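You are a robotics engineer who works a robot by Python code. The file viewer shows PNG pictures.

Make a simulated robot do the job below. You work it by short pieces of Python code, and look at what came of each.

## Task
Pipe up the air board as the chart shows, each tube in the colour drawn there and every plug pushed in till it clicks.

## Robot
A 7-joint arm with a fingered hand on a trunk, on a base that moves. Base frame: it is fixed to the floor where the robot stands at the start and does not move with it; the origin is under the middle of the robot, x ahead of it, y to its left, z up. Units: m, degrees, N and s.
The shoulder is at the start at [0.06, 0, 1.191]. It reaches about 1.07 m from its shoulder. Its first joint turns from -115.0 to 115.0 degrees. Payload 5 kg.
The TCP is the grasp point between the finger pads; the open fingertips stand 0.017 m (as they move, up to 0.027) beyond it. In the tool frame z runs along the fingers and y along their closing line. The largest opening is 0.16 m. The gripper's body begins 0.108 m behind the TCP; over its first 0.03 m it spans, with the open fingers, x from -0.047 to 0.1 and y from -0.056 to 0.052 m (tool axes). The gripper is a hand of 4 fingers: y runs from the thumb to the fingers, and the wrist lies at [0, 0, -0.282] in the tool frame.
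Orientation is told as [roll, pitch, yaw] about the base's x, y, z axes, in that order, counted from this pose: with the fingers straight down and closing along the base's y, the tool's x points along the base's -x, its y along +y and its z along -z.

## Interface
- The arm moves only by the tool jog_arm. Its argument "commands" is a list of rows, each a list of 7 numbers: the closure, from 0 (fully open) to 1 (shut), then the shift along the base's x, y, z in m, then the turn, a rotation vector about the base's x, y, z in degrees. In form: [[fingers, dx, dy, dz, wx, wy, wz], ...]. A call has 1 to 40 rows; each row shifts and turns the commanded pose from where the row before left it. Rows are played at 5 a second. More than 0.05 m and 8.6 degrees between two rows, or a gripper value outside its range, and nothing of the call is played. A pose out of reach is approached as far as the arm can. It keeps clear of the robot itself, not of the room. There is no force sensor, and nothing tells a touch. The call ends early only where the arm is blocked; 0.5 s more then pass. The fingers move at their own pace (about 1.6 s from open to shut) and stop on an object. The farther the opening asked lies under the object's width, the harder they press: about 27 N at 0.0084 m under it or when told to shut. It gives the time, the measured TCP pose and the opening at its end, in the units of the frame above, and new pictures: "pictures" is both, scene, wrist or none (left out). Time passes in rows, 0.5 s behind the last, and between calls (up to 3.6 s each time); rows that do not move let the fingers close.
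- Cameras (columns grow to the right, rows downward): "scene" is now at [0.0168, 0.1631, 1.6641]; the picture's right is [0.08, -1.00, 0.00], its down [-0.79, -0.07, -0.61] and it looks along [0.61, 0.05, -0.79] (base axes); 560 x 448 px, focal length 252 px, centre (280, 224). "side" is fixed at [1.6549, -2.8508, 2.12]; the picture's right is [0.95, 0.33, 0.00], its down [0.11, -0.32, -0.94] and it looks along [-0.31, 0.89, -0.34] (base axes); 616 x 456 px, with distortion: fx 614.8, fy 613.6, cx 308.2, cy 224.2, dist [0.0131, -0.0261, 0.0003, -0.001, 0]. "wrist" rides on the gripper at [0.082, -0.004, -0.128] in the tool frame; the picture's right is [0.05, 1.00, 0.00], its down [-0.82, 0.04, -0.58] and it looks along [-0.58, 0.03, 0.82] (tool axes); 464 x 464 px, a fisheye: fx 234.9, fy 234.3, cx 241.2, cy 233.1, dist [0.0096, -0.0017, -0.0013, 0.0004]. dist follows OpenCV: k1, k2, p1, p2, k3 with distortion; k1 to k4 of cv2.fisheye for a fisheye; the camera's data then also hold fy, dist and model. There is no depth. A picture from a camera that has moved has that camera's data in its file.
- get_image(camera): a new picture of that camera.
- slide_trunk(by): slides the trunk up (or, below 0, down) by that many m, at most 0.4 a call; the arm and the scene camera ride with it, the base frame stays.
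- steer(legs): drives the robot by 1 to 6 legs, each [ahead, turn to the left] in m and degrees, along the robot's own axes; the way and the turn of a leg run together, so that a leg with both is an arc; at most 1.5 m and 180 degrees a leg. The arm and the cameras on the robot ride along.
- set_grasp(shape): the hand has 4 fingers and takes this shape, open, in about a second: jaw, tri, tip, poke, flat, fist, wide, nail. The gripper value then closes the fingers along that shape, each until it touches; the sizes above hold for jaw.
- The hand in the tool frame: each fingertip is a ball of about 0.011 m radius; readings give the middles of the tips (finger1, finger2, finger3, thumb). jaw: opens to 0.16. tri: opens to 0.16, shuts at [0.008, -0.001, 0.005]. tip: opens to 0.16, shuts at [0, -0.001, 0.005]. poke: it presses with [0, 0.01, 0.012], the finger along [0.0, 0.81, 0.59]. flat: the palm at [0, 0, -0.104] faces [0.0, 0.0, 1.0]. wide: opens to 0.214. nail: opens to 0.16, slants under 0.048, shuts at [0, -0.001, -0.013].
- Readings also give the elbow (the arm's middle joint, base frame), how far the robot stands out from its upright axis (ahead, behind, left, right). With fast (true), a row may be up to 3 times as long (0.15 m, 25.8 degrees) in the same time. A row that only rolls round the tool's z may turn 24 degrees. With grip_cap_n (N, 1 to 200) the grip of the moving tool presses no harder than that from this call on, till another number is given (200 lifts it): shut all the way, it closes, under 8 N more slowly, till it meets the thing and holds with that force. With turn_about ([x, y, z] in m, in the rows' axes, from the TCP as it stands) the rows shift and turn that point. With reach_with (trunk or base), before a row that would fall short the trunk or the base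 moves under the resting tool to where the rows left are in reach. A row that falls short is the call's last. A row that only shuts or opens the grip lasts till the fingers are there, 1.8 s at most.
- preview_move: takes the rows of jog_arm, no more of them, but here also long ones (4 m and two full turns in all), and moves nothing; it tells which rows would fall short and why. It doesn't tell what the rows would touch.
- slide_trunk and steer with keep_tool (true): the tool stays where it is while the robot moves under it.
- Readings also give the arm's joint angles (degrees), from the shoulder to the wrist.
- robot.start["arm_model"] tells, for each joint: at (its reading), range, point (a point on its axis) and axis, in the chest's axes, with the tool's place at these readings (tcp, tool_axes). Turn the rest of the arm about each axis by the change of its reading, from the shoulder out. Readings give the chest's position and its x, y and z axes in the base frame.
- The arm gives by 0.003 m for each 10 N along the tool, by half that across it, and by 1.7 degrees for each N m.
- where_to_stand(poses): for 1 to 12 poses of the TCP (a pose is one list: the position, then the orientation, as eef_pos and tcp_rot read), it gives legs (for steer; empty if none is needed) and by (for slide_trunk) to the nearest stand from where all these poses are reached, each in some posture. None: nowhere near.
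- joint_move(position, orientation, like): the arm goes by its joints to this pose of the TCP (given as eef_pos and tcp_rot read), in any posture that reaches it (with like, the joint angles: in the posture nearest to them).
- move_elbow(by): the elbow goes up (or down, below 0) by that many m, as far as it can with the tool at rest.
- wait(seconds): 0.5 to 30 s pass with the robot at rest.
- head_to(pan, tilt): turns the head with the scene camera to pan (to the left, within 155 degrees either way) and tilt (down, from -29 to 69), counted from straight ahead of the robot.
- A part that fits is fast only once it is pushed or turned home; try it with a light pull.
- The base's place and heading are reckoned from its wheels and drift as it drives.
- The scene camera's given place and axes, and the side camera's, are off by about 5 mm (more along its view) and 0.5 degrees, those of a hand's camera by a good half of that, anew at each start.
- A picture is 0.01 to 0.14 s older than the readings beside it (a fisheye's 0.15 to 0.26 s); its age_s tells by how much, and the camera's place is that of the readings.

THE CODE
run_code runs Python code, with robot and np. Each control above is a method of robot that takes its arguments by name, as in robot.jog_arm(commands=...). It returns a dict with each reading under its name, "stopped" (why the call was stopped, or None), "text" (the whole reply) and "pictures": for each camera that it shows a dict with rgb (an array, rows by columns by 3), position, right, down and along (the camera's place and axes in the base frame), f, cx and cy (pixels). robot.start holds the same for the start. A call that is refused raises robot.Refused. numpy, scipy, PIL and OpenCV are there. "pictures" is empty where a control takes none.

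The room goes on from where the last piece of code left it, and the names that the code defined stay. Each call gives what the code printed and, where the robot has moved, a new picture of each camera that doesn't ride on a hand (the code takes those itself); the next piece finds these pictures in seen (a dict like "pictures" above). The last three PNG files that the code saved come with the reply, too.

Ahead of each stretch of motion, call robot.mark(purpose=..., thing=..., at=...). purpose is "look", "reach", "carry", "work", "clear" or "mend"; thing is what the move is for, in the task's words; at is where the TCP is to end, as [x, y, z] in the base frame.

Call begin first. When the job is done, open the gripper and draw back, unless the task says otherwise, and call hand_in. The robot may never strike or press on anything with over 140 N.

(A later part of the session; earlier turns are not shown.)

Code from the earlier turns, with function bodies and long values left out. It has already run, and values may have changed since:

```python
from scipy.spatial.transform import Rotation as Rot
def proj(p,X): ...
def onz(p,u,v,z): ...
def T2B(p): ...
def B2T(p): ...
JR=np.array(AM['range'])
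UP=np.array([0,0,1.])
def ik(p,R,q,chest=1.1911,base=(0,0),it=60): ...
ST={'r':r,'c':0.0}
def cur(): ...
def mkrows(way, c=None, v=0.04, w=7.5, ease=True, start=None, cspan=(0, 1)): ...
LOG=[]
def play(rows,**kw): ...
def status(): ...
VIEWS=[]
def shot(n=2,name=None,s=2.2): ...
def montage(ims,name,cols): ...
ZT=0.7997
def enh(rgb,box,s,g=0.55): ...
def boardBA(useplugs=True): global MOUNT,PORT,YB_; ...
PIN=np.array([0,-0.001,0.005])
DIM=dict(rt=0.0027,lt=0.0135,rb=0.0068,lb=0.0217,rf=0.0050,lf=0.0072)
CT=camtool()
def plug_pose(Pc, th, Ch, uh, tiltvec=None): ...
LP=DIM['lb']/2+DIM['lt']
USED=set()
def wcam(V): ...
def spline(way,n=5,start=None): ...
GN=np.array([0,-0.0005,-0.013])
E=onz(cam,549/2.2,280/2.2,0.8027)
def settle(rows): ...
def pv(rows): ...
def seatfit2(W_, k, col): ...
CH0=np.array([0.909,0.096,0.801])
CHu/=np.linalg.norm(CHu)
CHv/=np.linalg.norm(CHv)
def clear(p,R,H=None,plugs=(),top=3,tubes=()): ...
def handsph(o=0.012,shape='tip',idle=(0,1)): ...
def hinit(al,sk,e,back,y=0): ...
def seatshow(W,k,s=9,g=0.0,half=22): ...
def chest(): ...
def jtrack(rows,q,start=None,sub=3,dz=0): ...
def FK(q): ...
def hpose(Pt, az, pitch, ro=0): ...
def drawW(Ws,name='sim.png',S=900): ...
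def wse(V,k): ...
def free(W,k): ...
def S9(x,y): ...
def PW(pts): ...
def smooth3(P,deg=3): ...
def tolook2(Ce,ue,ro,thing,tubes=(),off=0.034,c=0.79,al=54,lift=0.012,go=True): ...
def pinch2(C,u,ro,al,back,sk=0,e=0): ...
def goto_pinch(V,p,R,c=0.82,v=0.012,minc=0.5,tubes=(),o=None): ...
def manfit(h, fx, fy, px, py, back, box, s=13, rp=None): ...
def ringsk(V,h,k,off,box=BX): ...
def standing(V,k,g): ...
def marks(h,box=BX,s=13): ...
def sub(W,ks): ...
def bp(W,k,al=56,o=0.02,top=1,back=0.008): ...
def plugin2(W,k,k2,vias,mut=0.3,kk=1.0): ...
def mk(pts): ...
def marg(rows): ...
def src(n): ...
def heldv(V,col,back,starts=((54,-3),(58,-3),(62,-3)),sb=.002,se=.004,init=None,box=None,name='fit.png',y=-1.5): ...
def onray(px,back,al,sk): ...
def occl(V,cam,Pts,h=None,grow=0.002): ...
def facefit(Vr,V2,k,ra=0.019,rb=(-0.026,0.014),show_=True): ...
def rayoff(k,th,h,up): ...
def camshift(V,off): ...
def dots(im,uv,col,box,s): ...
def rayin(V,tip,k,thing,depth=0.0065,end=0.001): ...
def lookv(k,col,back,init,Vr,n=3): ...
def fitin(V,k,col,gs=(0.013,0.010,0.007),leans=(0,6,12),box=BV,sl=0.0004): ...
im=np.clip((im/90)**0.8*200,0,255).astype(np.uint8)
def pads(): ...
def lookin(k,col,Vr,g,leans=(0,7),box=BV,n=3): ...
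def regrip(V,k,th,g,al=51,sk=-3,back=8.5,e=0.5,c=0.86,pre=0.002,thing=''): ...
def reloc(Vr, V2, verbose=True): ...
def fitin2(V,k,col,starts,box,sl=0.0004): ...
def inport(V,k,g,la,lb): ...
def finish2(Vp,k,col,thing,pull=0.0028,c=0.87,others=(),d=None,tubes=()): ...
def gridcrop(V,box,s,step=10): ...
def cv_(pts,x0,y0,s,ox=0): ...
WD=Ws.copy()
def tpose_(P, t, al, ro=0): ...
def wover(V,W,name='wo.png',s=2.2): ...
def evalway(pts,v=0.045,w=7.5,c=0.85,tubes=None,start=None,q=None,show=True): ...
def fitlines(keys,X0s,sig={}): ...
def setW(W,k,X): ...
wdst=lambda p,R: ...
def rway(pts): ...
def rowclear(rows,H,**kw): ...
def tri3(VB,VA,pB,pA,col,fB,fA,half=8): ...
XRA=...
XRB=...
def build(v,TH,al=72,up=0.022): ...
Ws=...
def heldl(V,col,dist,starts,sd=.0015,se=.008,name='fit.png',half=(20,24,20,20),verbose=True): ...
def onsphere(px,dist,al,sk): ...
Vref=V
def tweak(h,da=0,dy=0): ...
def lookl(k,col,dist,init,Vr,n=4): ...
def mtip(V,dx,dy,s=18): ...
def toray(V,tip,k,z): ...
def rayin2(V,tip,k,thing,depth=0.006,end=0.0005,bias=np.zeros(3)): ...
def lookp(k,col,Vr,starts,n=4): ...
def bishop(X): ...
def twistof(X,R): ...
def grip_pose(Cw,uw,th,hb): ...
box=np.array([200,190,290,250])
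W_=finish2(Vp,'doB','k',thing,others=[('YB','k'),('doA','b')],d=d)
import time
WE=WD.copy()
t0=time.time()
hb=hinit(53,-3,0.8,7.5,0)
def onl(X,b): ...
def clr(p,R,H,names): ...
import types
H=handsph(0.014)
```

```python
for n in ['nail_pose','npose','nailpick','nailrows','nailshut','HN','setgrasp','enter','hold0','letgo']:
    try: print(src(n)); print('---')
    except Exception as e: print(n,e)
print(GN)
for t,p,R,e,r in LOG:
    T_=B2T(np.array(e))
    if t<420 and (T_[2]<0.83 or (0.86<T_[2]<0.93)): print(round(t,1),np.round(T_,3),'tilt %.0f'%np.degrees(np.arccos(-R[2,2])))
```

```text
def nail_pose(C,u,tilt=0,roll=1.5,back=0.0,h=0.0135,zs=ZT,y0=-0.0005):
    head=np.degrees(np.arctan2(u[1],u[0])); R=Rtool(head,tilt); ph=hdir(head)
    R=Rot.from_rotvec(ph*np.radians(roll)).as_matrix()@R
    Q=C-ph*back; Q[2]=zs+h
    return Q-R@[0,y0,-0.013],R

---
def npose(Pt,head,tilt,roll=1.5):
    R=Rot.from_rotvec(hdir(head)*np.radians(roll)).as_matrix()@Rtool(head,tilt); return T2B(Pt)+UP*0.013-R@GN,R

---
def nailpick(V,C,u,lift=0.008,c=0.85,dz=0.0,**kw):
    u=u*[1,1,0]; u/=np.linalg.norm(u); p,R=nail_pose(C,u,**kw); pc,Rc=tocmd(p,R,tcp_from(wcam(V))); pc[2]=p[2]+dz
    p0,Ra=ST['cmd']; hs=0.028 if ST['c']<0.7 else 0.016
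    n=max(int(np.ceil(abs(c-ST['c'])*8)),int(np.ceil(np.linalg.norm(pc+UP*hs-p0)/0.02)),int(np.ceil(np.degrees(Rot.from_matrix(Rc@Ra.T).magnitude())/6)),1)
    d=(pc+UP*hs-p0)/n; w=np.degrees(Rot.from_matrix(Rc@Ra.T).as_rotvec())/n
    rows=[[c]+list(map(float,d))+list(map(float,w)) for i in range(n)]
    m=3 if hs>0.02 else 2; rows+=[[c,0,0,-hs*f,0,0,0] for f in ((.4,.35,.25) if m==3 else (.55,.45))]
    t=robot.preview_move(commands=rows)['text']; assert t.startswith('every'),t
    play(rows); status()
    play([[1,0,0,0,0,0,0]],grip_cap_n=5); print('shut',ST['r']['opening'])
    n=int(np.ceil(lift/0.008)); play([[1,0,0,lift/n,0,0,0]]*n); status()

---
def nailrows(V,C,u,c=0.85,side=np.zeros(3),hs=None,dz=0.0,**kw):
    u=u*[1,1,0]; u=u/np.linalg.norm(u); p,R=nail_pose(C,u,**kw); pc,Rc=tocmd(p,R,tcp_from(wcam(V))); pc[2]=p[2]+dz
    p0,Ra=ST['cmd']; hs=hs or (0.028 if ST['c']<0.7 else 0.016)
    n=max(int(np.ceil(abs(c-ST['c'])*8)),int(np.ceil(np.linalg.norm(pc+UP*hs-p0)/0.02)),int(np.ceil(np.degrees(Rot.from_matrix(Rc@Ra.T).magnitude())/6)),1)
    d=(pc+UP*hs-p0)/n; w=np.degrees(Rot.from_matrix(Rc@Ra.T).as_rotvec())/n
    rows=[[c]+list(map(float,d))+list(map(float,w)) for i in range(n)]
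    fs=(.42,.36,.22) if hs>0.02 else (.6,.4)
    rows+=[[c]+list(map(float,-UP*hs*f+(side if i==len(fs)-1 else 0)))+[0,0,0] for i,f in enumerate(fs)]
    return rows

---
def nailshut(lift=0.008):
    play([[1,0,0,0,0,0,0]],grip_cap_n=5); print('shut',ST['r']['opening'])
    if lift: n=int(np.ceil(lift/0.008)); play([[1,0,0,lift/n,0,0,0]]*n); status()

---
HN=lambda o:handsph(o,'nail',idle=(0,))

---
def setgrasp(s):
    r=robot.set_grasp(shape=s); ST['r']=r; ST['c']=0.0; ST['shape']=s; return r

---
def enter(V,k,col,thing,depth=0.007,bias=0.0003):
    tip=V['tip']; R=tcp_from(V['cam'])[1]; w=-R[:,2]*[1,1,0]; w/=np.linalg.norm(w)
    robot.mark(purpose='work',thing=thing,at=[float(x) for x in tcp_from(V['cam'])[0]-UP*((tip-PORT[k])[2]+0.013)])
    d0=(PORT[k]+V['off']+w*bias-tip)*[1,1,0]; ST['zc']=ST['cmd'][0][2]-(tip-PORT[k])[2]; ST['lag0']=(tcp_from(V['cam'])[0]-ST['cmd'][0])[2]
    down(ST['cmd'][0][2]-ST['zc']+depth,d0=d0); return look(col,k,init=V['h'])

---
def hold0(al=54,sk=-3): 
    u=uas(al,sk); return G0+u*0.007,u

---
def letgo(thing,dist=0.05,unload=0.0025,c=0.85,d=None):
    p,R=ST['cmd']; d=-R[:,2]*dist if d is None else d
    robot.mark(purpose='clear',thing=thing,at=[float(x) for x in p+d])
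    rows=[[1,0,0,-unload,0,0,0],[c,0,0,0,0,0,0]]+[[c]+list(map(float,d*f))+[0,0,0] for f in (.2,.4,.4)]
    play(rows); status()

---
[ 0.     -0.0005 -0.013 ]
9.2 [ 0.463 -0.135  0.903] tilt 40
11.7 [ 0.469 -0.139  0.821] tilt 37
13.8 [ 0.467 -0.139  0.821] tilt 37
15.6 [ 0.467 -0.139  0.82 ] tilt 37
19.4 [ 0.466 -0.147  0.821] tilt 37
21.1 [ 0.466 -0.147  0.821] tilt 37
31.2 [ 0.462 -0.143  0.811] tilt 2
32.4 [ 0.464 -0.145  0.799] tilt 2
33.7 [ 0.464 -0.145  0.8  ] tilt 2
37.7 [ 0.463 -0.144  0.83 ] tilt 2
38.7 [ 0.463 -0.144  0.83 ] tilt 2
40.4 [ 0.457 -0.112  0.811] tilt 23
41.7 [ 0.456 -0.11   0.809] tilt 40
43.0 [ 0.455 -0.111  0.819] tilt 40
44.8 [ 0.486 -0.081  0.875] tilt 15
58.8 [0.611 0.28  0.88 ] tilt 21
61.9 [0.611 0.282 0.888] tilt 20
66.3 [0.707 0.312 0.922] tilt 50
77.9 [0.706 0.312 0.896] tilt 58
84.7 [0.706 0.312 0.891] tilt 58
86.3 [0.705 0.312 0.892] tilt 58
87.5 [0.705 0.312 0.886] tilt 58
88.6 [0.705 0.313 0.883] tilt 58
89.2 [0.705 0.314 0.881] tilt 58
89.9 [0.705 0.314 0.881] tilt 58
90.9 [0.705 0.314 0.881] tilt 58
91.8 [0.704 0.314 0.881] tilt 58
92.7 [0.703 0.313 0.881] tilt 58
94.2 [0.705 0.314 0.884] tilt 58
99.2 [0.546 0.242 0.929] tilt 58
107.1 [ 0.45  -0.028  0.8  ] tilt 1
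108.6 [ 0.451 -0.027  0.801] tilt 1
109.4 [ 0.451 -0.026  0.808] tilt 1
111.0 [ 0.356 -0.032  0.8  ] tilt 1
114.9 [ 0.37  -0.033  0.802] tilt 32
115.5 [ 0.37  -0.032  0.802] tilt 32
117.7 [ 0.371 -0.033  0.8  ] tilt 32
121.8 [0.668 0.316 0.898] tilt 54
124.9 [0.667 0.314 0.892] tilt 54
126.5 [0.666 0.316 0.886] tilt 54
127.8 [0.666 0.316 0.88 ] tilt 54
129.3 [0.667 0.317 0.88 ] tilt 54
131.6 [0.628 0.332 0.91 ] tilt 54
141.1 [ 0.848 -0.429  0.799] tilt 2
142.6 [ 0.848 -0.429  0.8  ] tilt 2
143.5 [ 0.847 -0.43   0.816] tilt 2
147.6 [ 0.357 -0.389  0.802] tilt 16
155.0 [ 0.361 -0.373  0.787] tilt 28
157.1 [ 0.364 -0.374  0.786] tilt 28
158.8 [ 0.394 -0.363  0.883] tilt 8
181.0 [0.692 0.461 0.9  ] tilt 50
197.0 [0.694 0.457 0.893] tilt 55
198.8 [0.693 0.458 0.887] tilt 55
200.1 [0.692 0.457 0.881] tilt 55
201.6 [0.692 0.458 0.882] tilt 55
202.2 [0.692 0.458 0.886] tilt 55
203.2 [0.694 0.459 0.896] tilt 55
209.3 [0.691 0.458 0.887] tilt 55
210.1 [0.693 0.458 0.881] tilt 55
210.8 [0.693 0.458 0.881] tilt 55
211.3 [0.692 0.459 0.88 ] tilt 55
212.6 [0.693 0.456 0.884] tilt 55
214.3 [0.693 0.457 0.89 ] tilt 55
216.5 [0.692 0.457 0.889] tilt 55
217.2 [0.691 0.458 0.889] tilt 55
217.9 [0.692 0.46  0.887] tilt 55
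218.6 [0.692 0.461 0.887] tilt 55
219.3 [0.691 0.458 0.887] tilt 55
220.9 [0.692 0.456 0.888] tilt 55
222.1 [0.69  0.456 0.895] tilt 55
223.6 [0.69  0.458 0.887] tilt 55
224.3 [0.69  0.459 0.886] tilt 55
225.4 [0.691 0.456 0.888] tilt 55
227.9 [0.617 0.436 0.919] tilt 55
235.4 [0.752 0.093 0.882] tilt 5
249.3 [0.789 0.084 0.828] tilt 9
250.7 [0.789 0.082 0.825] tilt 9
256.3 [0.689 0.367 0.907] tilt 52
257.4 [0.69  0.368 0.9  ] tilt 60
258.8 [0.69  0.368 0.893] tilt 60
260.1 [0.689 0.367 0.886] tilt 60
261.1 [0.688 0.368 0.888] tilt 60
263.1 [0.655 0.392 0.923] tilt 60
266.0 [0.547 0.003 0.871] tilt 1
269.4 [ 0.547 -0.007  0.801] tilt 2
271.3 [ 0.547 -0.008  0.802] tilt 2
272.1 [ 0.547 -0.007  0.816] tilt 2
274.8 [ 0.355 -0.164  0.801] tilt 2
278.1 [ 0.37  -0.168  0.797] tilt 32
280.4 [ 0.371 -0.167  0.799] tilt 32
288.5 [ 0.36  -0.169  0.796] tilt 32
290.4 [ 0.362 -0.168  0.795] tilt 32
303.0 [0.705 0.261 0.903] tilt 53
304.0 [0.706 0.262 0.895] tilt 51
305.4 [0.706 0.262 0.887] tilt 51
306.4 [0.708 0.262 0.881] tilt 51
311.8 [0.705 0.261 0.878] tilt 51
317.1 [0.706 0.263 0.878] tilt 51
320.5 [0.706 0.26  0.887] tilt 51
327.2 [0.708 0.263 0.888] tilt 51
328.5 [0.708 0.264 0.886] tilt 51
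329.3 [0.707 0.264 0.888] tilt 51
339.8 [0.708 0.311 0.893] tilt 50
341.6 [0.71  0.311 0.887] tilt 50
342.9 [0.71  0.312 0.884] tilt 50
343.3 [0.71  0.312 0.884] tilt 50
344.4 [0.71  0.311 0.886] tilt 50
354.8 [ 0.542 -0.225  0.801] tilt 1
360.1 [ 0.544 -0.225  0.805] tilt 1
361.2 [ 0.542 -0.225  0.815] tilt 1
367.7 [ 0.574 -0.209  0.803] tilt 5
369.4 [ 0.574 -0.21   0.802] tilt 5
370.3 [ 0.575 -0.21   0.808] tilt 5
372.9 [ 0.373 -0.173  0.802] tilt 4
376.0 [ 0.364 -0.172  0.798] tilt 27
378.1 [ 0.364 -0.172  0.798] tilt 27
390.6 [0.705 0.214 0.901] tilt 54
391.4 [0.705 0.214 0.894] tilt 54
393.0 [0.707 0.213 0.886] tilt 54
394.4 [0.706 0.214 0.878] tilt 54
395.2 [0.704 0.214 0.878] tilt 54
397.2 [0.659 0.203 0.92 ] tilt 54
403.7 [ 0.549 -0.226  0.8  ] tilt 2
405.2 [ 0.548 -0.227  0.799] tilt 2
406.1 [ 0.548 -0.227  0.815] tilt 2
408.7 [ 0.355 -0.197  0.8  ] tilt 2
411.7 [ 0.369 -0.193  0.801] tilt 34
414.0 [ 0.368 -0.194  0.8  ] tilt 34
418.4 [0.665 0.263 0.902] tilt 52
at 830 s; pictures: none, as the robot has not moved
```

```python
H=handsph(0.018)
for b in (0.065,0.07):
    P=onl(XRB,b); P[2]=ZT+0.0178; print('b',b,P)
    for az in (-95,-100,-105,-110):
        print(az,[ (pit,)+tuple(x[0] for x in sorted(clr(*hpose(P,az,pit,0),H,('chart','table')),key=lambda x:x[1])) for pit in (88,92,96,100)])
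print(ST['r'].keys()); print(ST['r']['text'][:1500])
for al in (72,80,88):
    for th in (-15,-30,-45,-60):
        h_=hinit(al,0,0,0.080*1e3,0); p,R=plug_pose(PORT['grB']+UP*(LP+0.0),th,*h_)
        rows=settle(mkrows([(p,R)],v=0.04,w=7)); m,e,q,el=marg(rows)
        print(al,th,np.round(B2T(p),3),'wd %.2f'%wdst(p,R),np.round(q).astype(int).tolist(),'err %.4f'%e,np.round(el,2),pv(rows))
```

```text
b 0.065 [0.9198 0.065  0.8175]
-95 [(88, -8.8, 1.6), (92, -4.4, 1.6), (96, 0.1, 1.4), (100, 2.9, 1.1)]
-100 [(88, -3.0, 1.6), (92, 1.6, 1.6), (96, 6.0, 1.4), (100, 10.5, 1.1)]
-105 [(88, 0.8, 1.6), (92, 7.7, 1.6), (96, 12.0, 1.4), (100, 16.4, 1.1)]
-110 [(88, 5.2, 1.6), (92, 11.9, 1.6), (96, 16.3, 1.4), (100, 16.4, 1.1)]
b 0.07 [0.9178 0.07   0.8175]
-95 [(88, -13.9, 1.6), (92, -9.5, 1.6), (96, -5.0, 1.4), (100, -2.2, 1.1)]
-100 [(88, -7.8, 1.6), (92, -3.6, 1.6), (96, 0.9, 1.4), (100, 5.4, 1.1)]
-105 [(88, -3.6, 1.6), (92, 2.5, 1.6), (96, 6.9, 1.4), (100, 11.3, 1.1)]
-110 [(88, 0.3, 1.6), (92, 7.3, 1.6), (96, 12.9, 1.4), (100, 13.5, 1.1)]
dict_keys(['stopped', 'text', 'clock', 'eef_pos', 'tcp_rot', 'opening', 'shape', 'fingertips', 'joint angles', 'elbow', "joints allow a turn about the tool's z of", 'trunk travel left (down, up)', 'robot x, y, heading', 'stands out', 'chest position', 'chest axes', 'head pan, tilt', 'pictures'])
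clock: 829.8
eef_pos: [0.4356, 0.3256, 0.9334]
tcp_rot: [6.9, 53.9, -163.7]
opening: 0.0209
shape: tip
fingertips: [[0.0302, 0.124, -0.0143], [0.0002, 0.0201, 0.0067], [-0.0301, 0.1249, -0.0146], [0.0002, -0.0229, 0.0038]]
joint angles: [-13.0, 81.1, 29.6, 136.0, 85.5, -122.8, 126.9]
elbow: [0.4687, 0.2996, 1.4005]
joints allow a turn about the tool's z of: [40.0, -300.0]
trunk travel left (down, up): [-0.981, 0.009]
robot x, y, heading: [0.108, 0.031, 23.2]
stands out: [0.518, 0.302, 0.345, 0.345]
chest position: [0.1102, 0.0312, 1.3725]
chest axes: [[0.9204, 0.3909, 0.0], [-0.3909, 0.9204, -0.0003], [-0.0002, 0.0003, 1.0]]
head pan, tilt: [4.9, 52.3]
72 -15 [0.474 0.117 0.953] wd 0.39 [-44, 87, 19, 132, 116, -134, 166] err 0.0000 [0.44 0.27 1.35] every row is in reach
72 -30 [0.474 0.118 0.953] wd 0.43 [-41, 85, 24, 125, 124, -128, 158] err 0.0001 [0.46 0.25 1.37] every row is in reach
72 -45 [0.475 0.119 0.953] wd 0.48 [-37, 84, 27, 117, 133, -124, 151] err 0.0001 [0.47 0.24 1.38] every row is in reach
72 -60 [0.475 0.12  0.953] wd 0.52 [-35, 83, 29, 108, 142, -122, 146] err 0.0001 [0.48 0.22 1.39] every row is in reach
80 -15 [0.474 0.117 0.952] wd 0.43 [-53, 91, 15, 126, 125, -135, 170] err 0.0000 [0.4  0.3  1.33] every row is in reach
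80 -30 [0.474 0.118 0.952] wd 0.47 [-48, 88, 20, 119, 131, -130, 161] err 0.0001 [0.42 0.28 1.35] every row is in reach
80 -45 [0.474 0.119 0.952] wd 0.51 [-44, 87, 23, 111, 140, -127, 153] err 0.0001 [0.44 0.27 1.36] every row is in reach
80 -60 [0.475 0.12  0.952] wd 0.55 [-42, 86, 24, 102, 149, -126, 147] err 0.0001 [0.45 0.26 1.36] every row is in reach
88 -15 [0.474 0.117 0.952] wd 0.46 [-60, 95, 11, 120, 132, -135, 172] err 0.0001 [0.36 0.32 1.3 ] every row is in reach
88 -30 [0.474 0.118 0.952] wd 0.50 [-55, 92, 15, 113, 139, -132, 162] err 0.0001 [0.39 0.31 1.32] every row is in reach
88 -45 [0.474 0.119 0.952] wd 0.54 [-51, 90, 18, 105, 147, -130, 154] err 0.0001 [0.41 0.29 1.33] every row is in reach
88 -60 [0.475 0.12  0.952] wd 0.58 [-48, 90, 18, 96, 157, -130, 148] err 0.0001 [0.42 0.28 1.34] every row is in reach
at 830 s; pictures: scene, side
```

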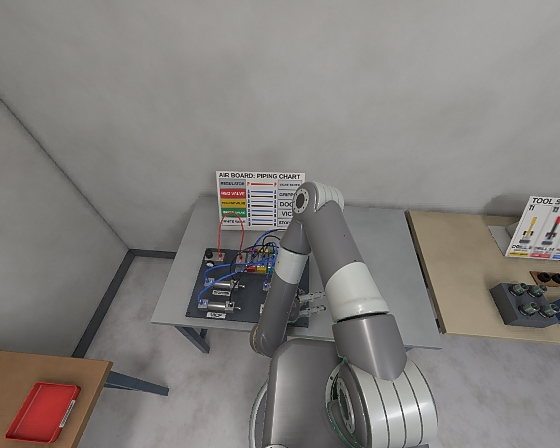

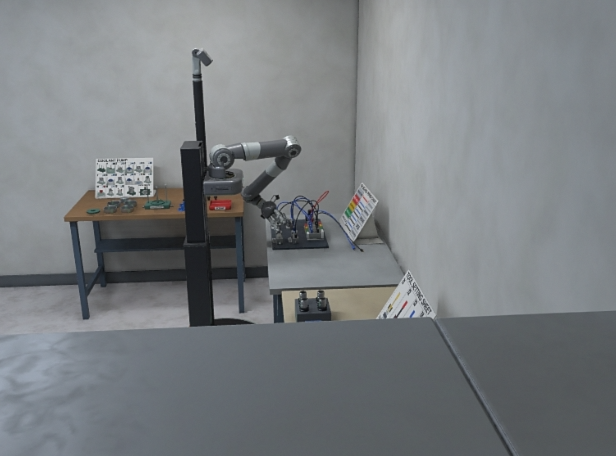

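```python
WE.T['RA']=WD.T['RA'].copy(); WE.T['RB']=WD.T['RB'].copy()
TW=WE.tubes()
pts=[(0.505,0.07,0.99,-25,45,0),(0.56,-0.01,1.04,-55,65,0),(0.70,-0.01,1.04,-85,85,0),(0.82,0.035,0.98,-100,94,0)]
rows=evalway(pts,c=0.85)
p,R=mk(pts)[-1]
Vt={'cam':dict(CT)}; camA=dict(CT); camA['position']=p+R@CT['position']
for k_ in ('right','down','along'): camA[k_]=R@CT[k_]
print(np.round(proj(camA,T2B(np.array([[0.946,-0.006,0.807],[0.92,0.065,0.815],[0.909,0.096,0.801],[0.906,0.027,0.807],[0.85,0.22,0.87]])))))
```

```text
0 [0.525 0.133 0.933] [-14, 81, 30, 136, 86, -123, 123] el 1.40 (31.5, 'YB', 'f2n')
3 [0.513 0.144 0.93 ] [-17, 82, 30, 135, 88, -123, 103] el 1.39 (35.5, 'YB', 'f2n')
6 [0.503 0.153 0.927] [-21, 83, 30, 134, 92, -125, 84] el 1.38 (23.4, 'YB', 'f10')
9 [0.495 0.16  0.927] [-24, 84, 30, 132, 96, -128, 66] el 1.38 (22.8, 'YB', 'f1n')
12 [0.488 0.163 0.927] [-26, 86, 29, 132, 99, -132, 47] el 1.37 (8.0, 'YA', 'f10')
15 [0.483 0.163 0.93 ] [-26, 87, 29, 133, 100, -135, 28] el 1.36 (0.1, 'YA', 'f10')
18 [0.48  0.158 0.936] [-24, 87, 30, 135, 100, -138, 8] el 1.36 (3.7, 'YA', 'f3n')
21 [0.482 0.139 0.951] [-16, 85, 32, 140, 97, -138, -19] el 1.37 (4.2, 'YA', 'f3n')
24 [0.505 0.066 0.997] [13, 76, 46, 147, 91, -123, -58] el 1.44 (5.1, 'YB', 'f30')
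27 [0.537 0.012 1.031] [38, 71, 63, 145, 97, -106, -81] el 1.48 (6.3, 'YB', 'f10')
30 [ 0.591 -0.017  1.053] [51, 73, 73, 132, 110, -98, -95] el 1.48 (93.4, 'YB', 'f1k1')
33 [ 0.688 -0.012  1.047] [50, 79, 76, 110, 120, -94, -100] el 1.44 (129.9, 'YB', 'cam')
36 [0.803 0.027 0.995] [39, 89, 76, 84, 120, -88, -102] el 1.37 (94.9, 'chart', 'f10')
rows 39 margin [60, 64, 70, 0, 44, 25, 49] min|q6| 87 err 0.0166 end [36, 91, 77, 79, 120, -87, -103] clear (-3.5, 'YA', 'f1n') maxstep 15
[[331. 179.]
 [315. 132.]
 [303. 109.]
 [304. 159.]
 [249.   3.]]
at 830 s; pictures: none, as the robot has not moved
```

```python
pts=[(0.515,0.075,0.985,178,132,0),(0.57,0.0,1.035,205,114,0),(0.70,-0.005,1.035,238,100,0),(0.82,0.035,0.975,257,95,0)]
rows=evalway(pts,c=0.85); print(pv(rows))
```

```text
0 [0.522 0.117 0.947] [-9, 78, 30, 141, 80, -120, 124] el 1.42 (32.7, 'YB', 'thn')
3 [0.517 0.045 1.011] [19, 47, 25, 147, 32, -72, 89] el 1.61 (66.1, 'YB', 'thn')
6 [0.563 0.001 1.038] [28, 33, 22, 147, -2, -22, 68] el 1.68 (96.1, 'YB', 'thn')
9 [ 0.632 -0.014  1.049] [32, 35, 27, 129, -22, 11, 53] el 1.67 (120.0, 'YB', 'thk1')
12 [0.73  0.002 1.028] [24, 48, 28, 104, -35, 35, 35] el 1.60 (132.6, 'YB', 'thk2')
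15 [0.821 0.034 0.98 ] [15, 64, 27, 79, -42, 50, 19] el 1.51 (80.6, 'chart', 'f10')
rows 17 margin [80, 50, 117, 0, 84, 44, 48] min|q6| 1 err 0.1464 end [15, 64, 27, 79, -42, 50, 19] clear (36.4, 'YB', 'thn') maxstep 22
would fall short: row 2, 3, 4, 5, 6 (row 2: the arm would meet the robot's body; short by 0.028 m and 5.0 degrees; another posture
at 830 s; pictures: scene, side
```

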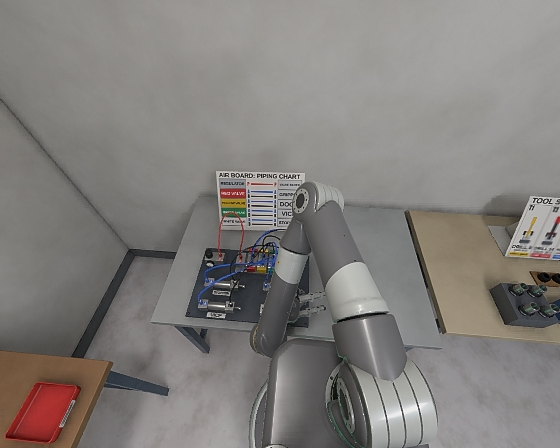

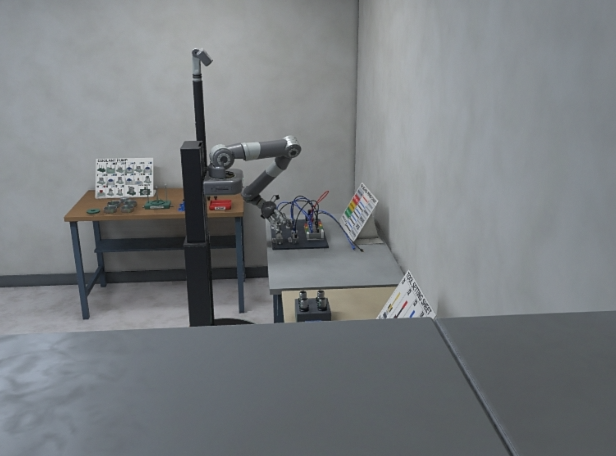

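```python
for pts in ([(0.53,0.05,0.935,172,138,0),(0.60,-0.01,0.94,195,122,0),(0.72,-0.02,0.96,232,104,0),(0.82,0.03,0.97,257,95,0)],
            [(0.53,0.05,0.935,180,140,0),(0.61,-0.02,0.94,212,130,0),(0.73,-0.02,0.96,243,112,0),(0.82,0.03,0.97,257,96,0)]):
    rows=evalway(pts,c=0.85); print(pv(rows))
print([ (round(V_['eef'][0][0],2),np.round(B2T(V_['eef'][0]),2).tolist(),np.round(V_['q']).tolist()) for V_ in VIEWS[-26:-8]])
```

```text
0 [0.525 0.109 0.935] [-10, 80, 27, 139, 80, -122, 127] el 1.40 (24.0, 'YB', 'thn')
3 [0.554 0.009 0.941] [6, 64, 7, 147, 27, -85, 107] el 1.51 (60.3, 'YB', 'thk2')
6 [ 0.613 -0.017  0.946] [7, 51, -2, 136, -14, -42, 97] el 1.59 (74.5, 'YB', 'thk2')
9 [ 0.676 -0.029  0.957] [30, 52, 22, 119, -67, 2, 100] el 1.58 (109.3, 'YB', 'thk2')
12 [ 0.75  -0.009  0.969] [38, 65, 44, 100, -67, 40, 55] el 1.51 (141.3, 'YB', 'thk2')
15 [0.821 0.029 0.975] [26, 71, 45, 79, -68, 59, 29] el 1.47 (82.7, 'chart', 'f10')
rows 17 margin [72, 67, 102, 0, 84, 42, 45] min|q6| 2 err 0.0117 end [26, 71, 45, 79, -68, 59, 29] clear (32.7, 'YB', 'thn') maxstep 21
would fall short: row 3, 4 (row 3: joint 4 at its end (1 is at the shoulder); short by 0.02 m and 3.0 degrees; another posture of 
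0 [0.525 0.109 0.935] [-10, 81, 26, 140, 78, -122, 127] el 1.40 (25.3, 'YB', 'thn')
3 [0.543 0.011 0.94 ] [-2, 71, -4, 147, 22, -103, 120] el 1.46 (71.3, 'YB', 'th0')
6 [ 0.601 -0.021  0.943] [-10, 64, -26, 137, -17, -82, 123] el 1.51 (93.1, 'YB', 'thk2')
9 [ 0.667 -0.033  0.953] [-17, 63, -37, 121, -49, -70, 134] el 1.52 (121.6, 'YB', 'thk2')
12 [ 0.745 -0.015  0.967] [-26, 67, -45, 101, -74, -66, 154] el 1.50 (141.0, 'table', 'f30')
15 [0.821 0.029 0.975] [-32, 75, -52, 79, -90, -70, 172] el 1.45 (83.2, 'chart', 'f10')
rows 17 margin [80, 74, 95, 0, 74, 42, 0] min|q6| 66 err 0.0163 end [-32, 75, -52, 79, -90, -70, 172] clear (31.1, 'YB', 'thn') maxstep 20
would fall short: row 3, 4 (row 3: joint 4 at its end (1 is at the shoulder); short by 0.023 m and 5.0 degrees; another posture of
[(np.float64(0.68), [0.83, 0.22, 1.0], [8.0, 83.0, 62.0, 62.0, 134.0, -82.0, 36.0]), (np.float64(0.7), [0.88, 0.29, 0.95], [-9.0, 93.0, 63.0, 37.0, 128.0, -83.0, 14.0]), (np.float64(0.7), [0.89, 0.29, 0.91], [-11.0, 96.0, 63.0, 31.0, 127.0, -81.0, 11.0]), (np.float64(0.67), [0.75, 0.06, 0.94], [20.0, 72.0, 48.0, 94.0, 115.0, -70.0, 71.0]), (np.float64(0.74), [0.77, -0.07, 0.89], [44.0, 95.0, 68.0, 87.0, 102.0, -88.0, -116.0]), (np.float64(0.79), [0.85, -0.01, 0.86], [18.0, 101.0, 68.0, 51.0, 111.0, -93.0, -105.0]), (np.float64(0.78), [0.86, 0.02, 0.82], [21.0, 105.0, 72.0, 53.0, 107.0, -83.0, -113.0]), (np.float64(0.48), [0.57, 0.12, 0.99], [-26.0, 78.0, 20.0, 133.0, 101.0, -136.0, 150.0]), (np.float64(0.47), [0.56, 0.12, 0.97], [-23.0, 80.0, 22.0, 134.0, 98.0, -134.0, 149.0]), (np.float64(0.47), [0.56, 0.12, 0.97], [-23.0, 80.0, 22.0, 133.0, 98.0, -134.0, 150.0]), (np.float64(0.47), [0.56, 0.12, 0.96], [-23.0, 81.0, 22.0, 132.0, 97.0, -134.0, 150.0]), (np.float64(0.46), [0.55, 0.12, 0.96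], [-25.0, 82.0, 21.0, 132.0, 99.0, -134.0, 152.0]), (np.float64(0.45), [0.54, 0.12, 0.96], [-27.0, 82.0, 21.0, 133.0, 101.0, -135.0, 154.0]), (np.float64(0.47), [0.56, 0.11, 0.96], [-23.0, 81.0, 21.0, 133.0, 97.0, -134.0, 150.0]), (np.float64(0.47), [0.56, 0.12, 0.88], [-10.0, 87.0, 25.0, 127.0, 76.0, -119.0, 126.0]), (np.float64(0.48), [0.57, 0.11, 0.88], [-4.0, 85.0, 24.0, 130.0, 64.0, -112.0, 123.0]), (np.float64(0.48), [0.57, 0.11, 0.88], [-4.0, 85.0, 24.0, 130.0, 64.0, -112.0, 123.0]), (np.float64(0.48), [0.57, 0.11, 0.88], [-4.0, 85.0, 24.0, 130.0, 64.0, -112.0, 123.0])]
at 830 s; pictures: scene, side
```

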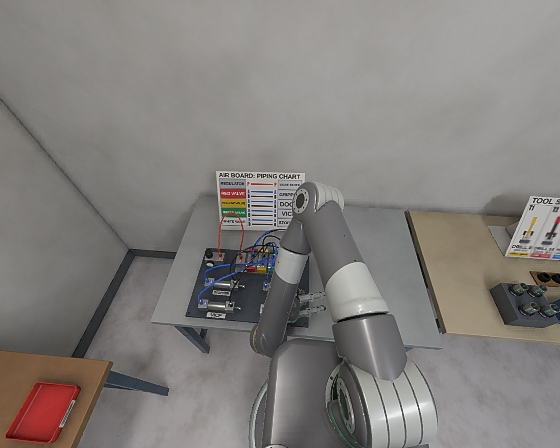

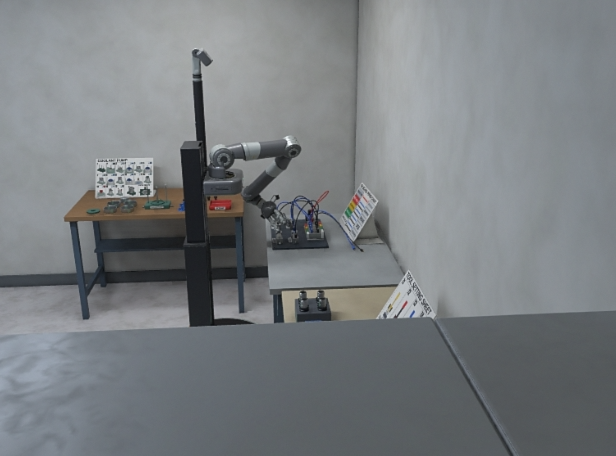

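```python
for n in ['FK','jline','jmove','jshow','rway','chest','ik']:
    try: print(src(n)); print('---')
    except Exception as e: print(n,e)
i0=[i for i,l in enumerate(LOG) if l[0]>790][0]
for t,p,R,e,r in LOG[i0:]:
    z=B2T(R[:,2]); print(round(t,1),np.round(B2T(p),3),'tilt %.0f toward %.0f'%(np.degrees(np.arccos(-z[2])),np.degrees(np.arctan2(z[1],z[0]))),'y az %.0f'%np.degrees(np.arctan2(*B2T(R[:,1])[[1,0]])))
```

```text
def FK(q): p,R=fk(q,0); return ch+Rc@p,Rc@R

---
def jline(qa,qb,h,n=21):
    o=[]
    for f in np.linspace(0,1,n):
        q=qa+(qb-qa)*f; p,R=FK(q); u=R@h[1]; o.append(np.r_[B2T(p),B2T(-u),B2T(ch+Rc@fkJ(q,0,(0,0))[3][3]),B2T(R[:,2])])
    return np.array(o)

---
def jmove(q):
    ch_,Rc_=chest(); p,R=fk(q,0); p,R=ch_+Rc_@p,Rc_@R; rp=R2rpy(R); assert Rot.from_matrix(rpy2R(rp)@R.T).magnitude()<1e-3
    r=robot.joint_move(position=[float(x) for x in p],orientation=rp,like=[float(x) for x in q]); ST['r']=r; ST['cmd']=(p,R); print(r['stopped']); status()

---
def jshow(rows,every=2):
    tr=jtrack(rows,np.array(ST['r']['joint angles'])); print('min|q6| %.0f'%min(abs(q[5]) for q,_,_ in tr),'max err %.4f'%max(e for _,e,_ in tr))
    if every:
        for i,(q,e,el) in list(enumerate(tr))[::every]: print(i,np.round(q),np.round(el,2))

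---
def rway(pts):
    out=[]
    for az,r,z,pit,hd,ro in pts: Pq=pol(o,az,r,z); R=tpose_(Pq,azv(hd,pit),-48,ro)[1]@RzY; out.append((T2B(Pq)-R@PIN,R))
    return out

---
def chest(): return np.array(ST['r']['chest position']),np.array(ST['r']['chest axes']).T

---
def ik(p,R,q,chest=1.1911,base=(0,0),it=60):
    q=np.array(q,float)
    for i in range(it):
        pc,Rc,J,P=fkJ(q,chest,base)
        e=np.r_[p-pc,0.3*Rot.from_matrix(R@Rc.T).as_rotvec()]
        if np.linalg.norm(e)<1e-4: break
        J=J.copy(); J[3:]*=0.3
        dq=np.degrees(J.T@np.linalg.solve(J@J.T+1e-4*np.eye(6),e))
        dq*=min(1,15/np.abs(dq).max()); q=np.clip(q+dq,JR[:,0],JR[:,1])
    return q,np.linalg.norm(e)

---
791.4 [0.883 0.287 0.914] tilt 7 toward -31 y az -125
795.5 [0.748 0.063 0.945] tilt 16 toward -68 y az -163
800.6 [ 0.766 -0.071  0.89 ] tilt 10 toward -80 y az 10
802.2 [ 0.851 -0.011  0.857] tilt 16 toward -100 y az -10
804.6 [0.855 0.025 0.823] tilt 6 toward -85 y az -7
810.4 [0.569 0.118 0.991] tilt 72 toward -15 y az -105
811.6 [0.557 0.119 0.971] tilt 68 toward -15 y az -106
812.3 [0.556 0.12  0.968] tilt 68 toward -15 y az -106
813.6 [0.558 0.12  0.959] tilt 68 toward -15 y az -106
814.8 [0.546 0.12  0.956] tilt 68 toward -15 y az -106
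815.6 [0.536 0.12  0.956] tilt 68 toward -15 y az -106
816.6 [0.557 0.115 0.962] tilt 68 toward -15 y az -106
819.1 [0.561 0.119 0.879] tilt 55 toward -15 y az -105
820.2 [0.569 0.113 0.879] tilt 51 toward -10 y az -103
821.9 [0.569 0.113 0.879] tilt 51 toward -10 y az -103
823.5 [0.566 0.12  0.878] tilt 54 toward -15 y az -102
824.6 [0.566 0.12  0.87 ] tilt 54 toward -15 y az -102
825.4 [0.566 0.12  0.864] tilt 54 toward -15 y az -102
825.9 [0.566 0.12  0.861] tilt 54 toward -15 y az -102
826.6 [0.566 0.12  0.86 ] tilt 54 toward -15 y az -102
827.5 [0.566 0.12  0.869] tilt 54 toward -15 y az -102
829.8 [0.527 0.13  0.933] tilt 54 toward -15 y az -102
at 830 s; pictures: none, as the robot has not moved
```

```python
ch,Rc=chest()
def qfor(p,R,q): 
    ch,Rc=chest(); return ik(Rc.T@(p-ch),Rc.T@R,q,chest=0)
def jway(qs,n=8):
    from scipy.interpolate import CubicSpline
    qs=np.array(qs,float); s=np.r_[0,np.cumsum(np.linalg.norm(np.diff(qs,axis=0),axis=1))]; cs=CubicSpline(s,qs,bc_type='natural'); return [FK(cs(x)) for x in np.linspace(0,s[-1],n*(len(qs)-1)+1)[1:]]
def showrows(rows,o=0.024,tubes=None,every=2):
    tr=jtrack(rows,ST['r']['joint angles']); p,R=ST['cmd']; cl=[]; Q=np.array([x for x,_,_ in tr])
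    for i,row in enumerate(rows):
        p=p+row[1:4]; R=Rot.from_rotvec(np.radians(row[4:7])).as_matrix()@R; cl.append(clear(p,R,handsph(o),top=1,plugs=USED,tubes=TW if tubes is None else tubes)[0]); z=B2T(R[:,2])
        if i%every==0 or i==len(rows)-1: print(i,np.round(B2T(p),3),'tilt %.0f to %.0f'%(np.degrees(np.arccos(-z[2])),np.degrees(np.arctan2(z[1],z[0]))),'wd %.2f'%wdst(p,R),np.round(Q[i]).astype(int).tolist(),'el %.2f'%tr[i][2][2],cl[-1])
    print('rows',len(rows),'margin',np.round(np.minimum(Q-JR[:,0],JR[:,1]-Q).min(0)).astype(int).tolist(),'err %.4f'%max(e for _,e,_ in tr),'clear',min(cl[1:]),'maxstep %.0f'%np.abs(np.diff(Q,axis=0)).max())
LA=hpose(np.array([0.82,0.03,0.97]),257,95,0)
qa=np.array(ST['r']['joint angles'],float); qb,e=qfor(*LA,[36,91,77,79,120,-87,-103]); print(qb,e)
way=jway([qa,qb],12); way[-1]=LA
rows=settle(mkrows(way,c=0.85,v=0.045,w=7.5)); showrows(rows)
```

```text
[  37.4016   91.9123   76.0927   78.8787  118.6342  -85.3884 -101.4521] 1.4581037504164068e-06
0 [0.532 0.129 0.931] tilt 53 to -17 wd 0.38 [-12, 81, 31, 135, 86, -121, 121] el 1.40 (27.3, 'YB', 'f2n')
2 [0.554 0.123 0.92 ] tilt 51 to -27 wd 0.41 [-8, 81, 34, 129, 89, -115, 97] el 1.40 (10.8, 'YB', 'f20')
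4 [0.575 0.119 0.911] tilt 48 to -37 wd 0.45 [-4, 81, 38, 123, 93, -109, 73] el 1.40 (-15.7, 'YA', 'cam')
6 [0.598 0.115 0.904] tilt 43 to -47 wd 0.48 [2, 82, 43, 116, 97, -105, 48] el 1.40 (-16.9, 'YA', 'palm')
8 [0.624 0.111 0.902] tilt 37 to -57 wd 0.51 [8, 83, 48, 110, 101, -101, 22] el 1.39 (-42.4, 'YA', 'wrist')
10 [0.655 0.107 0.904] tilt 30 to -68 wd 0.54 [14, 85, 54, 104, 105, -98, -4] el 1.38 (-35.3, 'YA', 'wrist')
12 [0.691 0.099 0.913] tilt 21 to -78 wd 0.58 [21, 88, 61, 97, 108, -96, -29] el 1.37 (-2.9, 'YB', 'palm')
14 [0.735 0.084 0.929] tilt 12 to -87 wd 0.60 [28, 91, 68, 91, 111, -94, -55] el 1.35 (38.7, 'WB', 'thk2')
16 [0.783 0.058 0.952] tilt 3 to -102 wd 0.63 [34, 95, 76, 84, 114, -93, -80] el 1.33 (88.0, 'chart', 'f10')
18 [0.821 0.029 0.975] tilt 5 to 77 wd 0.65 [38, 97, 82, 79, 115, -92, -99] el 1.32 (82.7, 'chart', 'f10')
19 [0.821 0.029 0.975] tilt 5 to 77 wd 0.65 [38, 97, 82, 79, 115, -92, -99] el 1.32 (82.7, 'chart', 'f10')
rows 20 margin [74, 58, 65, 12, 49, 43, 51] err 0.0001 clear (-45.4, 'YA', 'wrist') maxstep 13
at 830 s; pictures: none, as the robot has not moved
```

```python
def Rof(f): return FK(qa+(qb-qa)*f)[1]
def W3(a,b,z,R): return (T2B(np.array([a,b,z])),R)
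for vias in ([(0.525,0.065,0.945,0.16),(0.585,-0.015,0.955,0.40),(0.70,-0.025,0.965,0.70)],[(0.53,0.06,0.945,0.2),(0.59,-0.02,0.965,0.45),(0.70,-0.02,0.975,0.72)]):
    way=[W3(a,b,z,Rof(f)) for a,b,z,f in vias]+[LA]
    rows=settle(mkrows(spline(way),c=0.85,v=0.045,w=7.5)); showrows(rows); print(pv(rows))
```

```text
0 [0.525 0.12  0.935] tilt 53 to -17 wd 0.36 [-12, 81, 30, 137, 86, -122, 123] el 1.40 (30.6, 'YB', 'thn')
2 [0.523 0.077 0.943] tilt 51 to -27 wd 0.35 [-7, 78, 31, 138, 89, -117, 105] el 1.42 (29.5, 'YB', 'thn')
4 [0.537 0.035 0.949] tilt 48 to -37 wd 0.36 [2, 75, 33, 138, 89, -110, 81] el 1.44 (43.5, 'YB', 'thk1')
6 [ 0.566 -0.001  0.953] tilt 43 to -47 wd 0.37 [13, 71, 37, 135, 88, -101, 51] el 1.47 (39.0, 'YB', 'cam')
8 [ 0.603 -0.023  0.957] tilt 37 to -57 wd 0.41 [23, 69, 43, 129, 92, -91, 19] el 1.49 (39.7, 'YB', 'palm')
10 [ 0.644 -0.032  0.96 ] tilt 30 to -68 wd 0.46 [29, 69, 49, 119, 100, -85, -12] el 1.48 (59.1, 'YB', 'palm')
12 [ 0.69  -0.027  0.964] tilt 22 to -78 wd 0.52 [33, 73, 54, 108, 109, -83, -40] el 1.46 (94.3, 'YB', 'palm')
14 [ 0.739 -0.011  0.968] tilt 13 to -79 wd 0.57 [36, 78, 61, 98, 113, -82, -64] el 1.43 (123.1, 'YB', 'th2')
16 [0.786 0.011 0.972] tilt 4 to -46 wd 0.61 [38, 84, 68, 89, 116, -81, -86] el 1.40 (129.3, 'chart', 'f10')
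18 [0.821 0.029 0.975] tilt 5 to 77 wd 0.65 [37, 90, 73, 79, 121, -82, -103] el 1.36 (82.7, 'chart', 'f10')
19 [0.821 0.029 0.975] tilt 5 to 77 wd 0.65 [37, 90, 73, 79, 121, -82, -103] el 1.36 (82.7, 'chart', 'f10')
rows 20 margin [74, 65, 74, 9, 43, 42, 49] err 0.0001 clear (22.7, 'YB', 'thn') maxstep 16
every row is in reach
0 [0.526 0.122 0.935] tilt 53 to -17 wd 0.37 [-12, 81, 30, 136, 86, -121, 122] el 1.40 (31.4, 'YB', 'th0')
2 [0.526 0.086 0.94 ] tilt 50 to -27 wd 0.36 [-7, 78, 32, 137, 89, -116, 103] el 1.42 (23.4, 'YB', 'thn')
4 [0.535 0.046 0.948] tilt 48 to -37 wd 0.36 [0, 75, 34, 137, 91, -111, 81] el 1.44 (37.8, 'YB', 'thk1')
6 [0.558 0.007 0.957] tilt 43 to -47 wd 0.37 [12, 71, 38, 136, 90, -102, 53] el 1.47 (39.6, 'YB', 'cam')
8 [ 0.591 -0.02   0.965] tilt 37 to -57 wd 0.40 [23, 68, 44, 131, 93, -93, 21] el 1.49 (44.3, 'YB', 'palm')
10 [ 0.633 -0.03   0.971] tilt 30 to -68 wd 0.45 [30, 69, 50, 121, 101, -87, -10] el 1.49 (60.7, 'YB', 'palm')
12 [ 0.681 -0.025  0.974] tilt 22 to -79 wd 0.51 [35, 73, 56, 110, 110, -85, -39] el 1.47 (89.7, 'YB', 'thk2')
14 [ 0.734 -0.009  0.976] tilt 13 to -81 wd 0.57 [37, 79, 63, 99, 114, -85, -63] el 1.43 (117.8, 'YB', 'thk2')
16 [0.784 0.012 0.975] tilt 3 to -51 wd 0.61 [39, 85, 69, 89, 116, -83, -85] el 1.39 (130.5, 'chart', 'f10')
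18 [0.821 0.029 0.975] tilt 5 to 77 wd 0.65 [37, 91, 75, 79, 120, -84, -102] el 1.36 (82.7, 'chart', 'f10')
19 [0.821 0.029 0.975] tilt 5 to 77 wd 0.65 [37, 91, 75, 79, 120, -84, -102] el 1.36 (82.7, 'chart', 'f10')
rows 20 margin [73, 64, 72, 10, 44, 43, 50] err 0.0001 clear (21.9, 'YB', 'thn') maxstep 16
every row is in reach
at 830 s; pictures: scene, side
```

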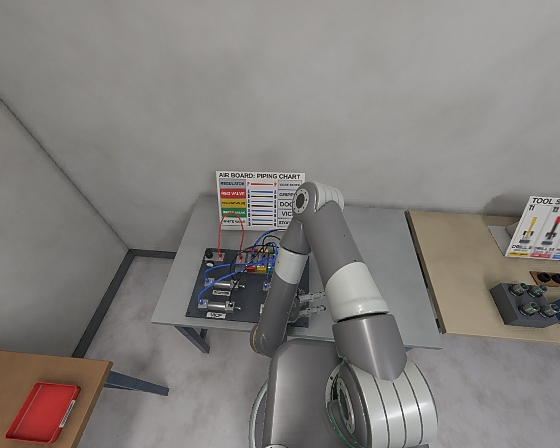

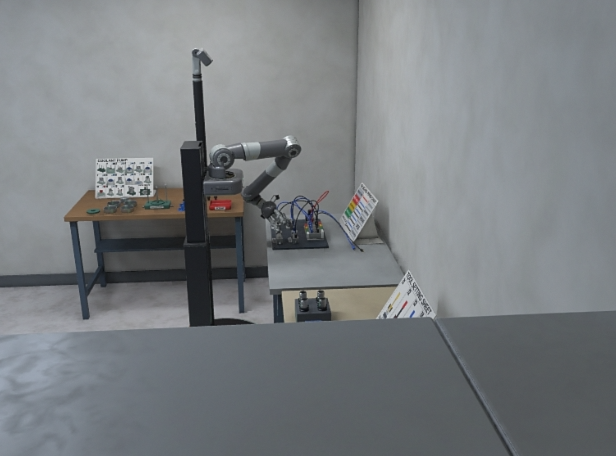

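```python
vias=[(0.525,0.065,0.945,0.16),(0.585,-0.015,0.955,0.40),(0.70,-0.025,0.965,0.70)]
way=[W3(a,b,z,Rof(f)) for a,b,z,f in vias]+[LA]
rows=settle(mkrows(spline(way),c=0.87,v=0.045,w=7.5))
thing="black tube (red valve B to GRIPPER B)"
robot.mark(purpose='reach',thing=thing,at=[float(x) for x in T2B(np.array([0.92,0.065,0.8225]))])
play(rows); status(); robot.get_image(camera='wrist'); VA=shot(4,'w.png')
dots_=T2B(np.vstack([XRA,XRB])); 
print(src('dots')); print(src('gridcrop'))
```

```text
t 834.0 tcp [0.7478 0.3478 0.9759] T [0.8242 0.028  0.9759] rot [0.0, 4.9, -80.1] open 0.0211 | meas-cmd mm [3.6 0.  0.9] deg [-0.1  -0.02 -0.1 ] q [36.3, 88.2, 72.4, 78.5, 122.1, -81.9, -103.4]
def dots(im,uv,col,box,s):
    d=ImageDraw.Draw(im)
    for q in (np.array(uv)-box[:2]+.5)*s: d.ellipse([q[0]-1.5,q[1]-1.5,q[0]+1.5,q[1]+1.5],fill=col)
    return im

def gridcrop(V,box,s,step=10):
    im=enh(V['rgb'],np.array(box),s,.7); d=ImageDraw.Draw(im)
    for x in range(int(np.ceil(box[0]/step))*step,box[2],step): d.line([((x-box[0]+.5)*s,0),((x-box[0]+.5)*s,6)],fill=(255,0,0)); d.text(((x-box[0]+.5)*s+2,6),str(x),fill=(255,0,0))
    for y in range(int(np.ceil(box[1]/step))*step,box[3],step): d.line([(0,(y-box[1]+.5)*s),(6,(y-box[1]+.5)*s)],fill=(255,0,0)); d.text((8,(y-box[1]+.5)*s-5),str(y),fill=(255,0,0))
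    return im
at 834 s; pictures: scene, side, w.png
```

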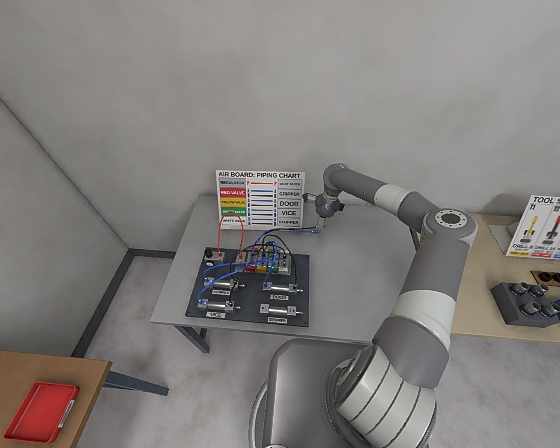

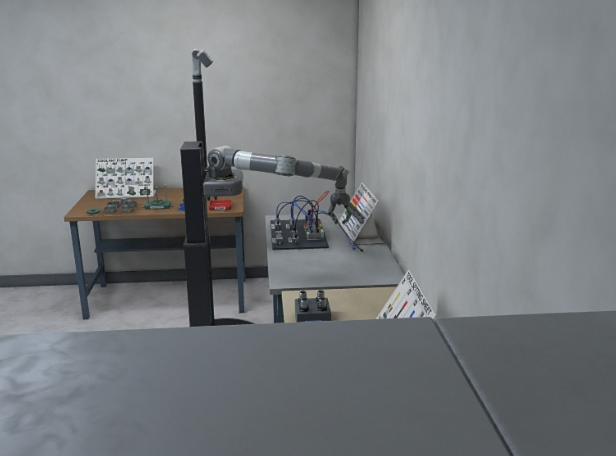

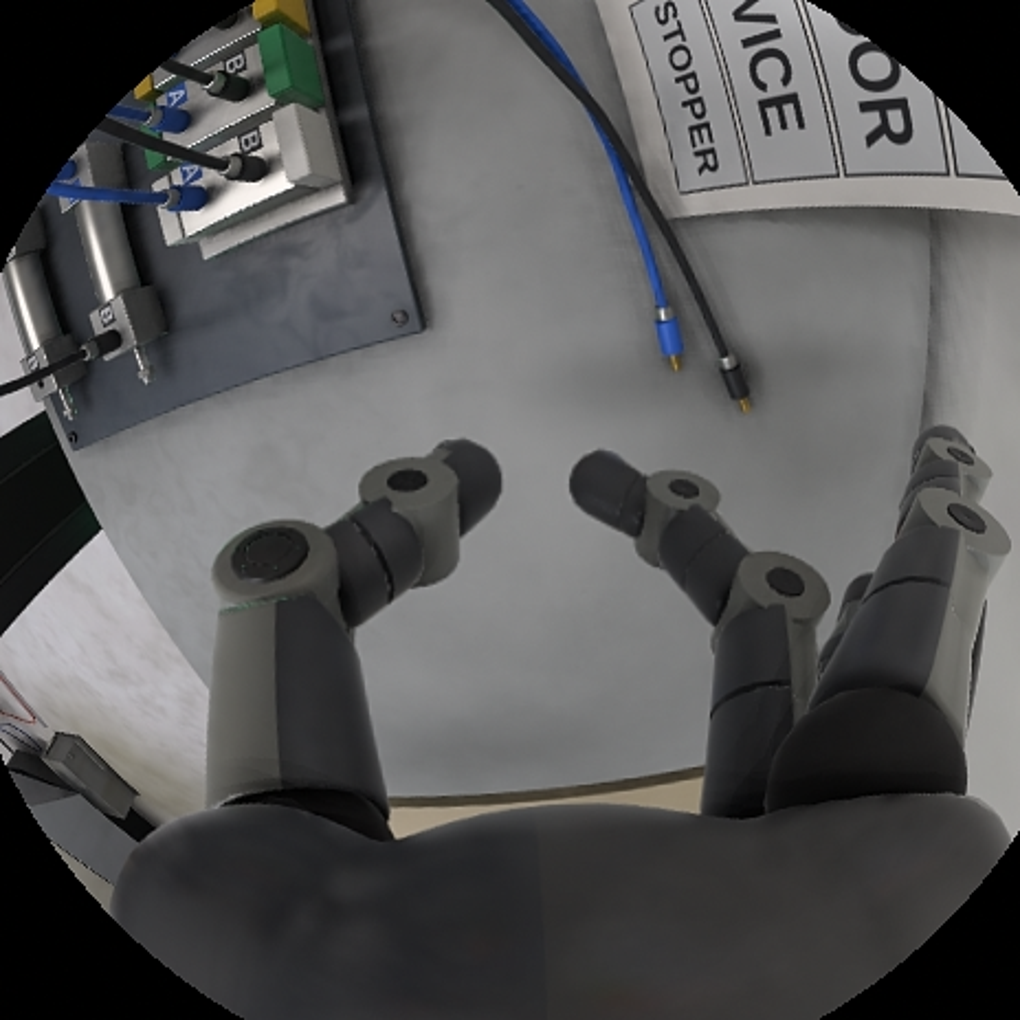

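```python
VA=shot(10); camA=wcam(VA)
a=enh(VA['rgb'],np.array([20,130,80,180]),16,.7); a.save('a.png')
box=np.array([240,20,440,200]); im=enh(VA['rgb'],box,5.5,.7)
dots(im,proj(camA,T2B(XRA)),(255,255,0),box,5.5); dots(im,proj(camA,T2B(XRB)),(255,0,0),box,5.5)
E=np.array([CH0+CHv*t for t in np.linspace(0,0.2,21)]+[CH0+CHu*t for t in np.linspace(0,0.12,13)]); dots(im,proj(camA,T2B(E)),(0,255,0),box,5.5); im.save('b.png')
print(B2T(onz(camA,*PW([(928,300)])[0],ZT)),B2T(onz(camA,*PW([(918,420)])[0],ZT)),B2T(onz(camA,*PW([(420,330)])[0],0.811)))
```

```text
Traceback (most recent call last):
  File "code625", line 3, in <module>
    box=np.array([240,20,440,200]); im=enh(VA['rgb'],box,5.5,.7)
                                       ~~~^^^^^^^^^^^^^^^^^^^^^^
  File "code19", line 4, in enh
    return Image.fromarray(a).resize((a.shape[1]*s,a.shape[0]*s),Image.BICUBIC)
           ~~~~~~~~~~~~~~~~~~~~~~~~~^^^^^^^^^^^^^^^^^^^^^^^^^^^^^^^^^^^^^^^^^^^
TypeError: 'float' object cannot be interpreted as an integer
at 834 s; pictures: a.png
```

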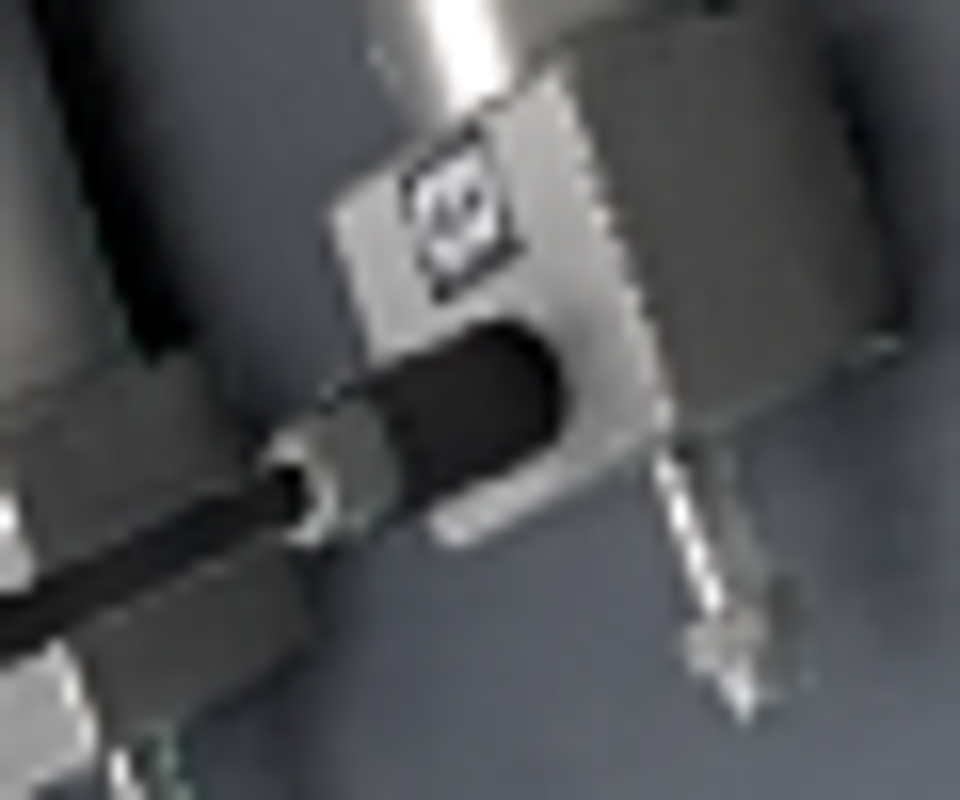

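```python
Wc=dict(VA); Wc['cam']=camA; off=facefit(Vref,Wc,'doB',show_=False); camshift(Wc,off); seatfit2(Wc,'doB','k'); montage([seatshow(Wc,'doB',s=16,half=20)],'seat.png',1)
box=np.array([240,20,440,200]); im=enh(VA['rgb'],box,5,.7)
dots(im,proj(camA,T2B(XRA)),(255,255,0),box,5); dots(im,proj(camA,T2B(XRB)),(255,0,0),box,5)
E=np.array([CH0+CHv*t for t in np.linspace(0,0.2,21)]+[CH0+CHu*t for t in np.linspace(0,0.12,13)]); dots(im,proj(camA,T2B(E)),(0,255,0),box,5); im.save('b.png')
print(B2T(onz(camA,*PW([(928,300)])[0],ZT)),B2T(onz(camA,*PW([(918,420)])[0],ZT)),B2T(onz(camA,*PW([(420,330)])[0],0.811)))
```

```text
face shift (a,b) mm [0.79 1.68] gain 0.29 rms 4.77 n 8736
doB gap 0.2 lean [-1.7 -1.7] cost 490
[1.1122 0.0439 0.7997] [ 1.1116 -0.05    0.7997] [0.7626 0.0604 0.811 ]
at 834 s; pictures: seat.png, b.png
```

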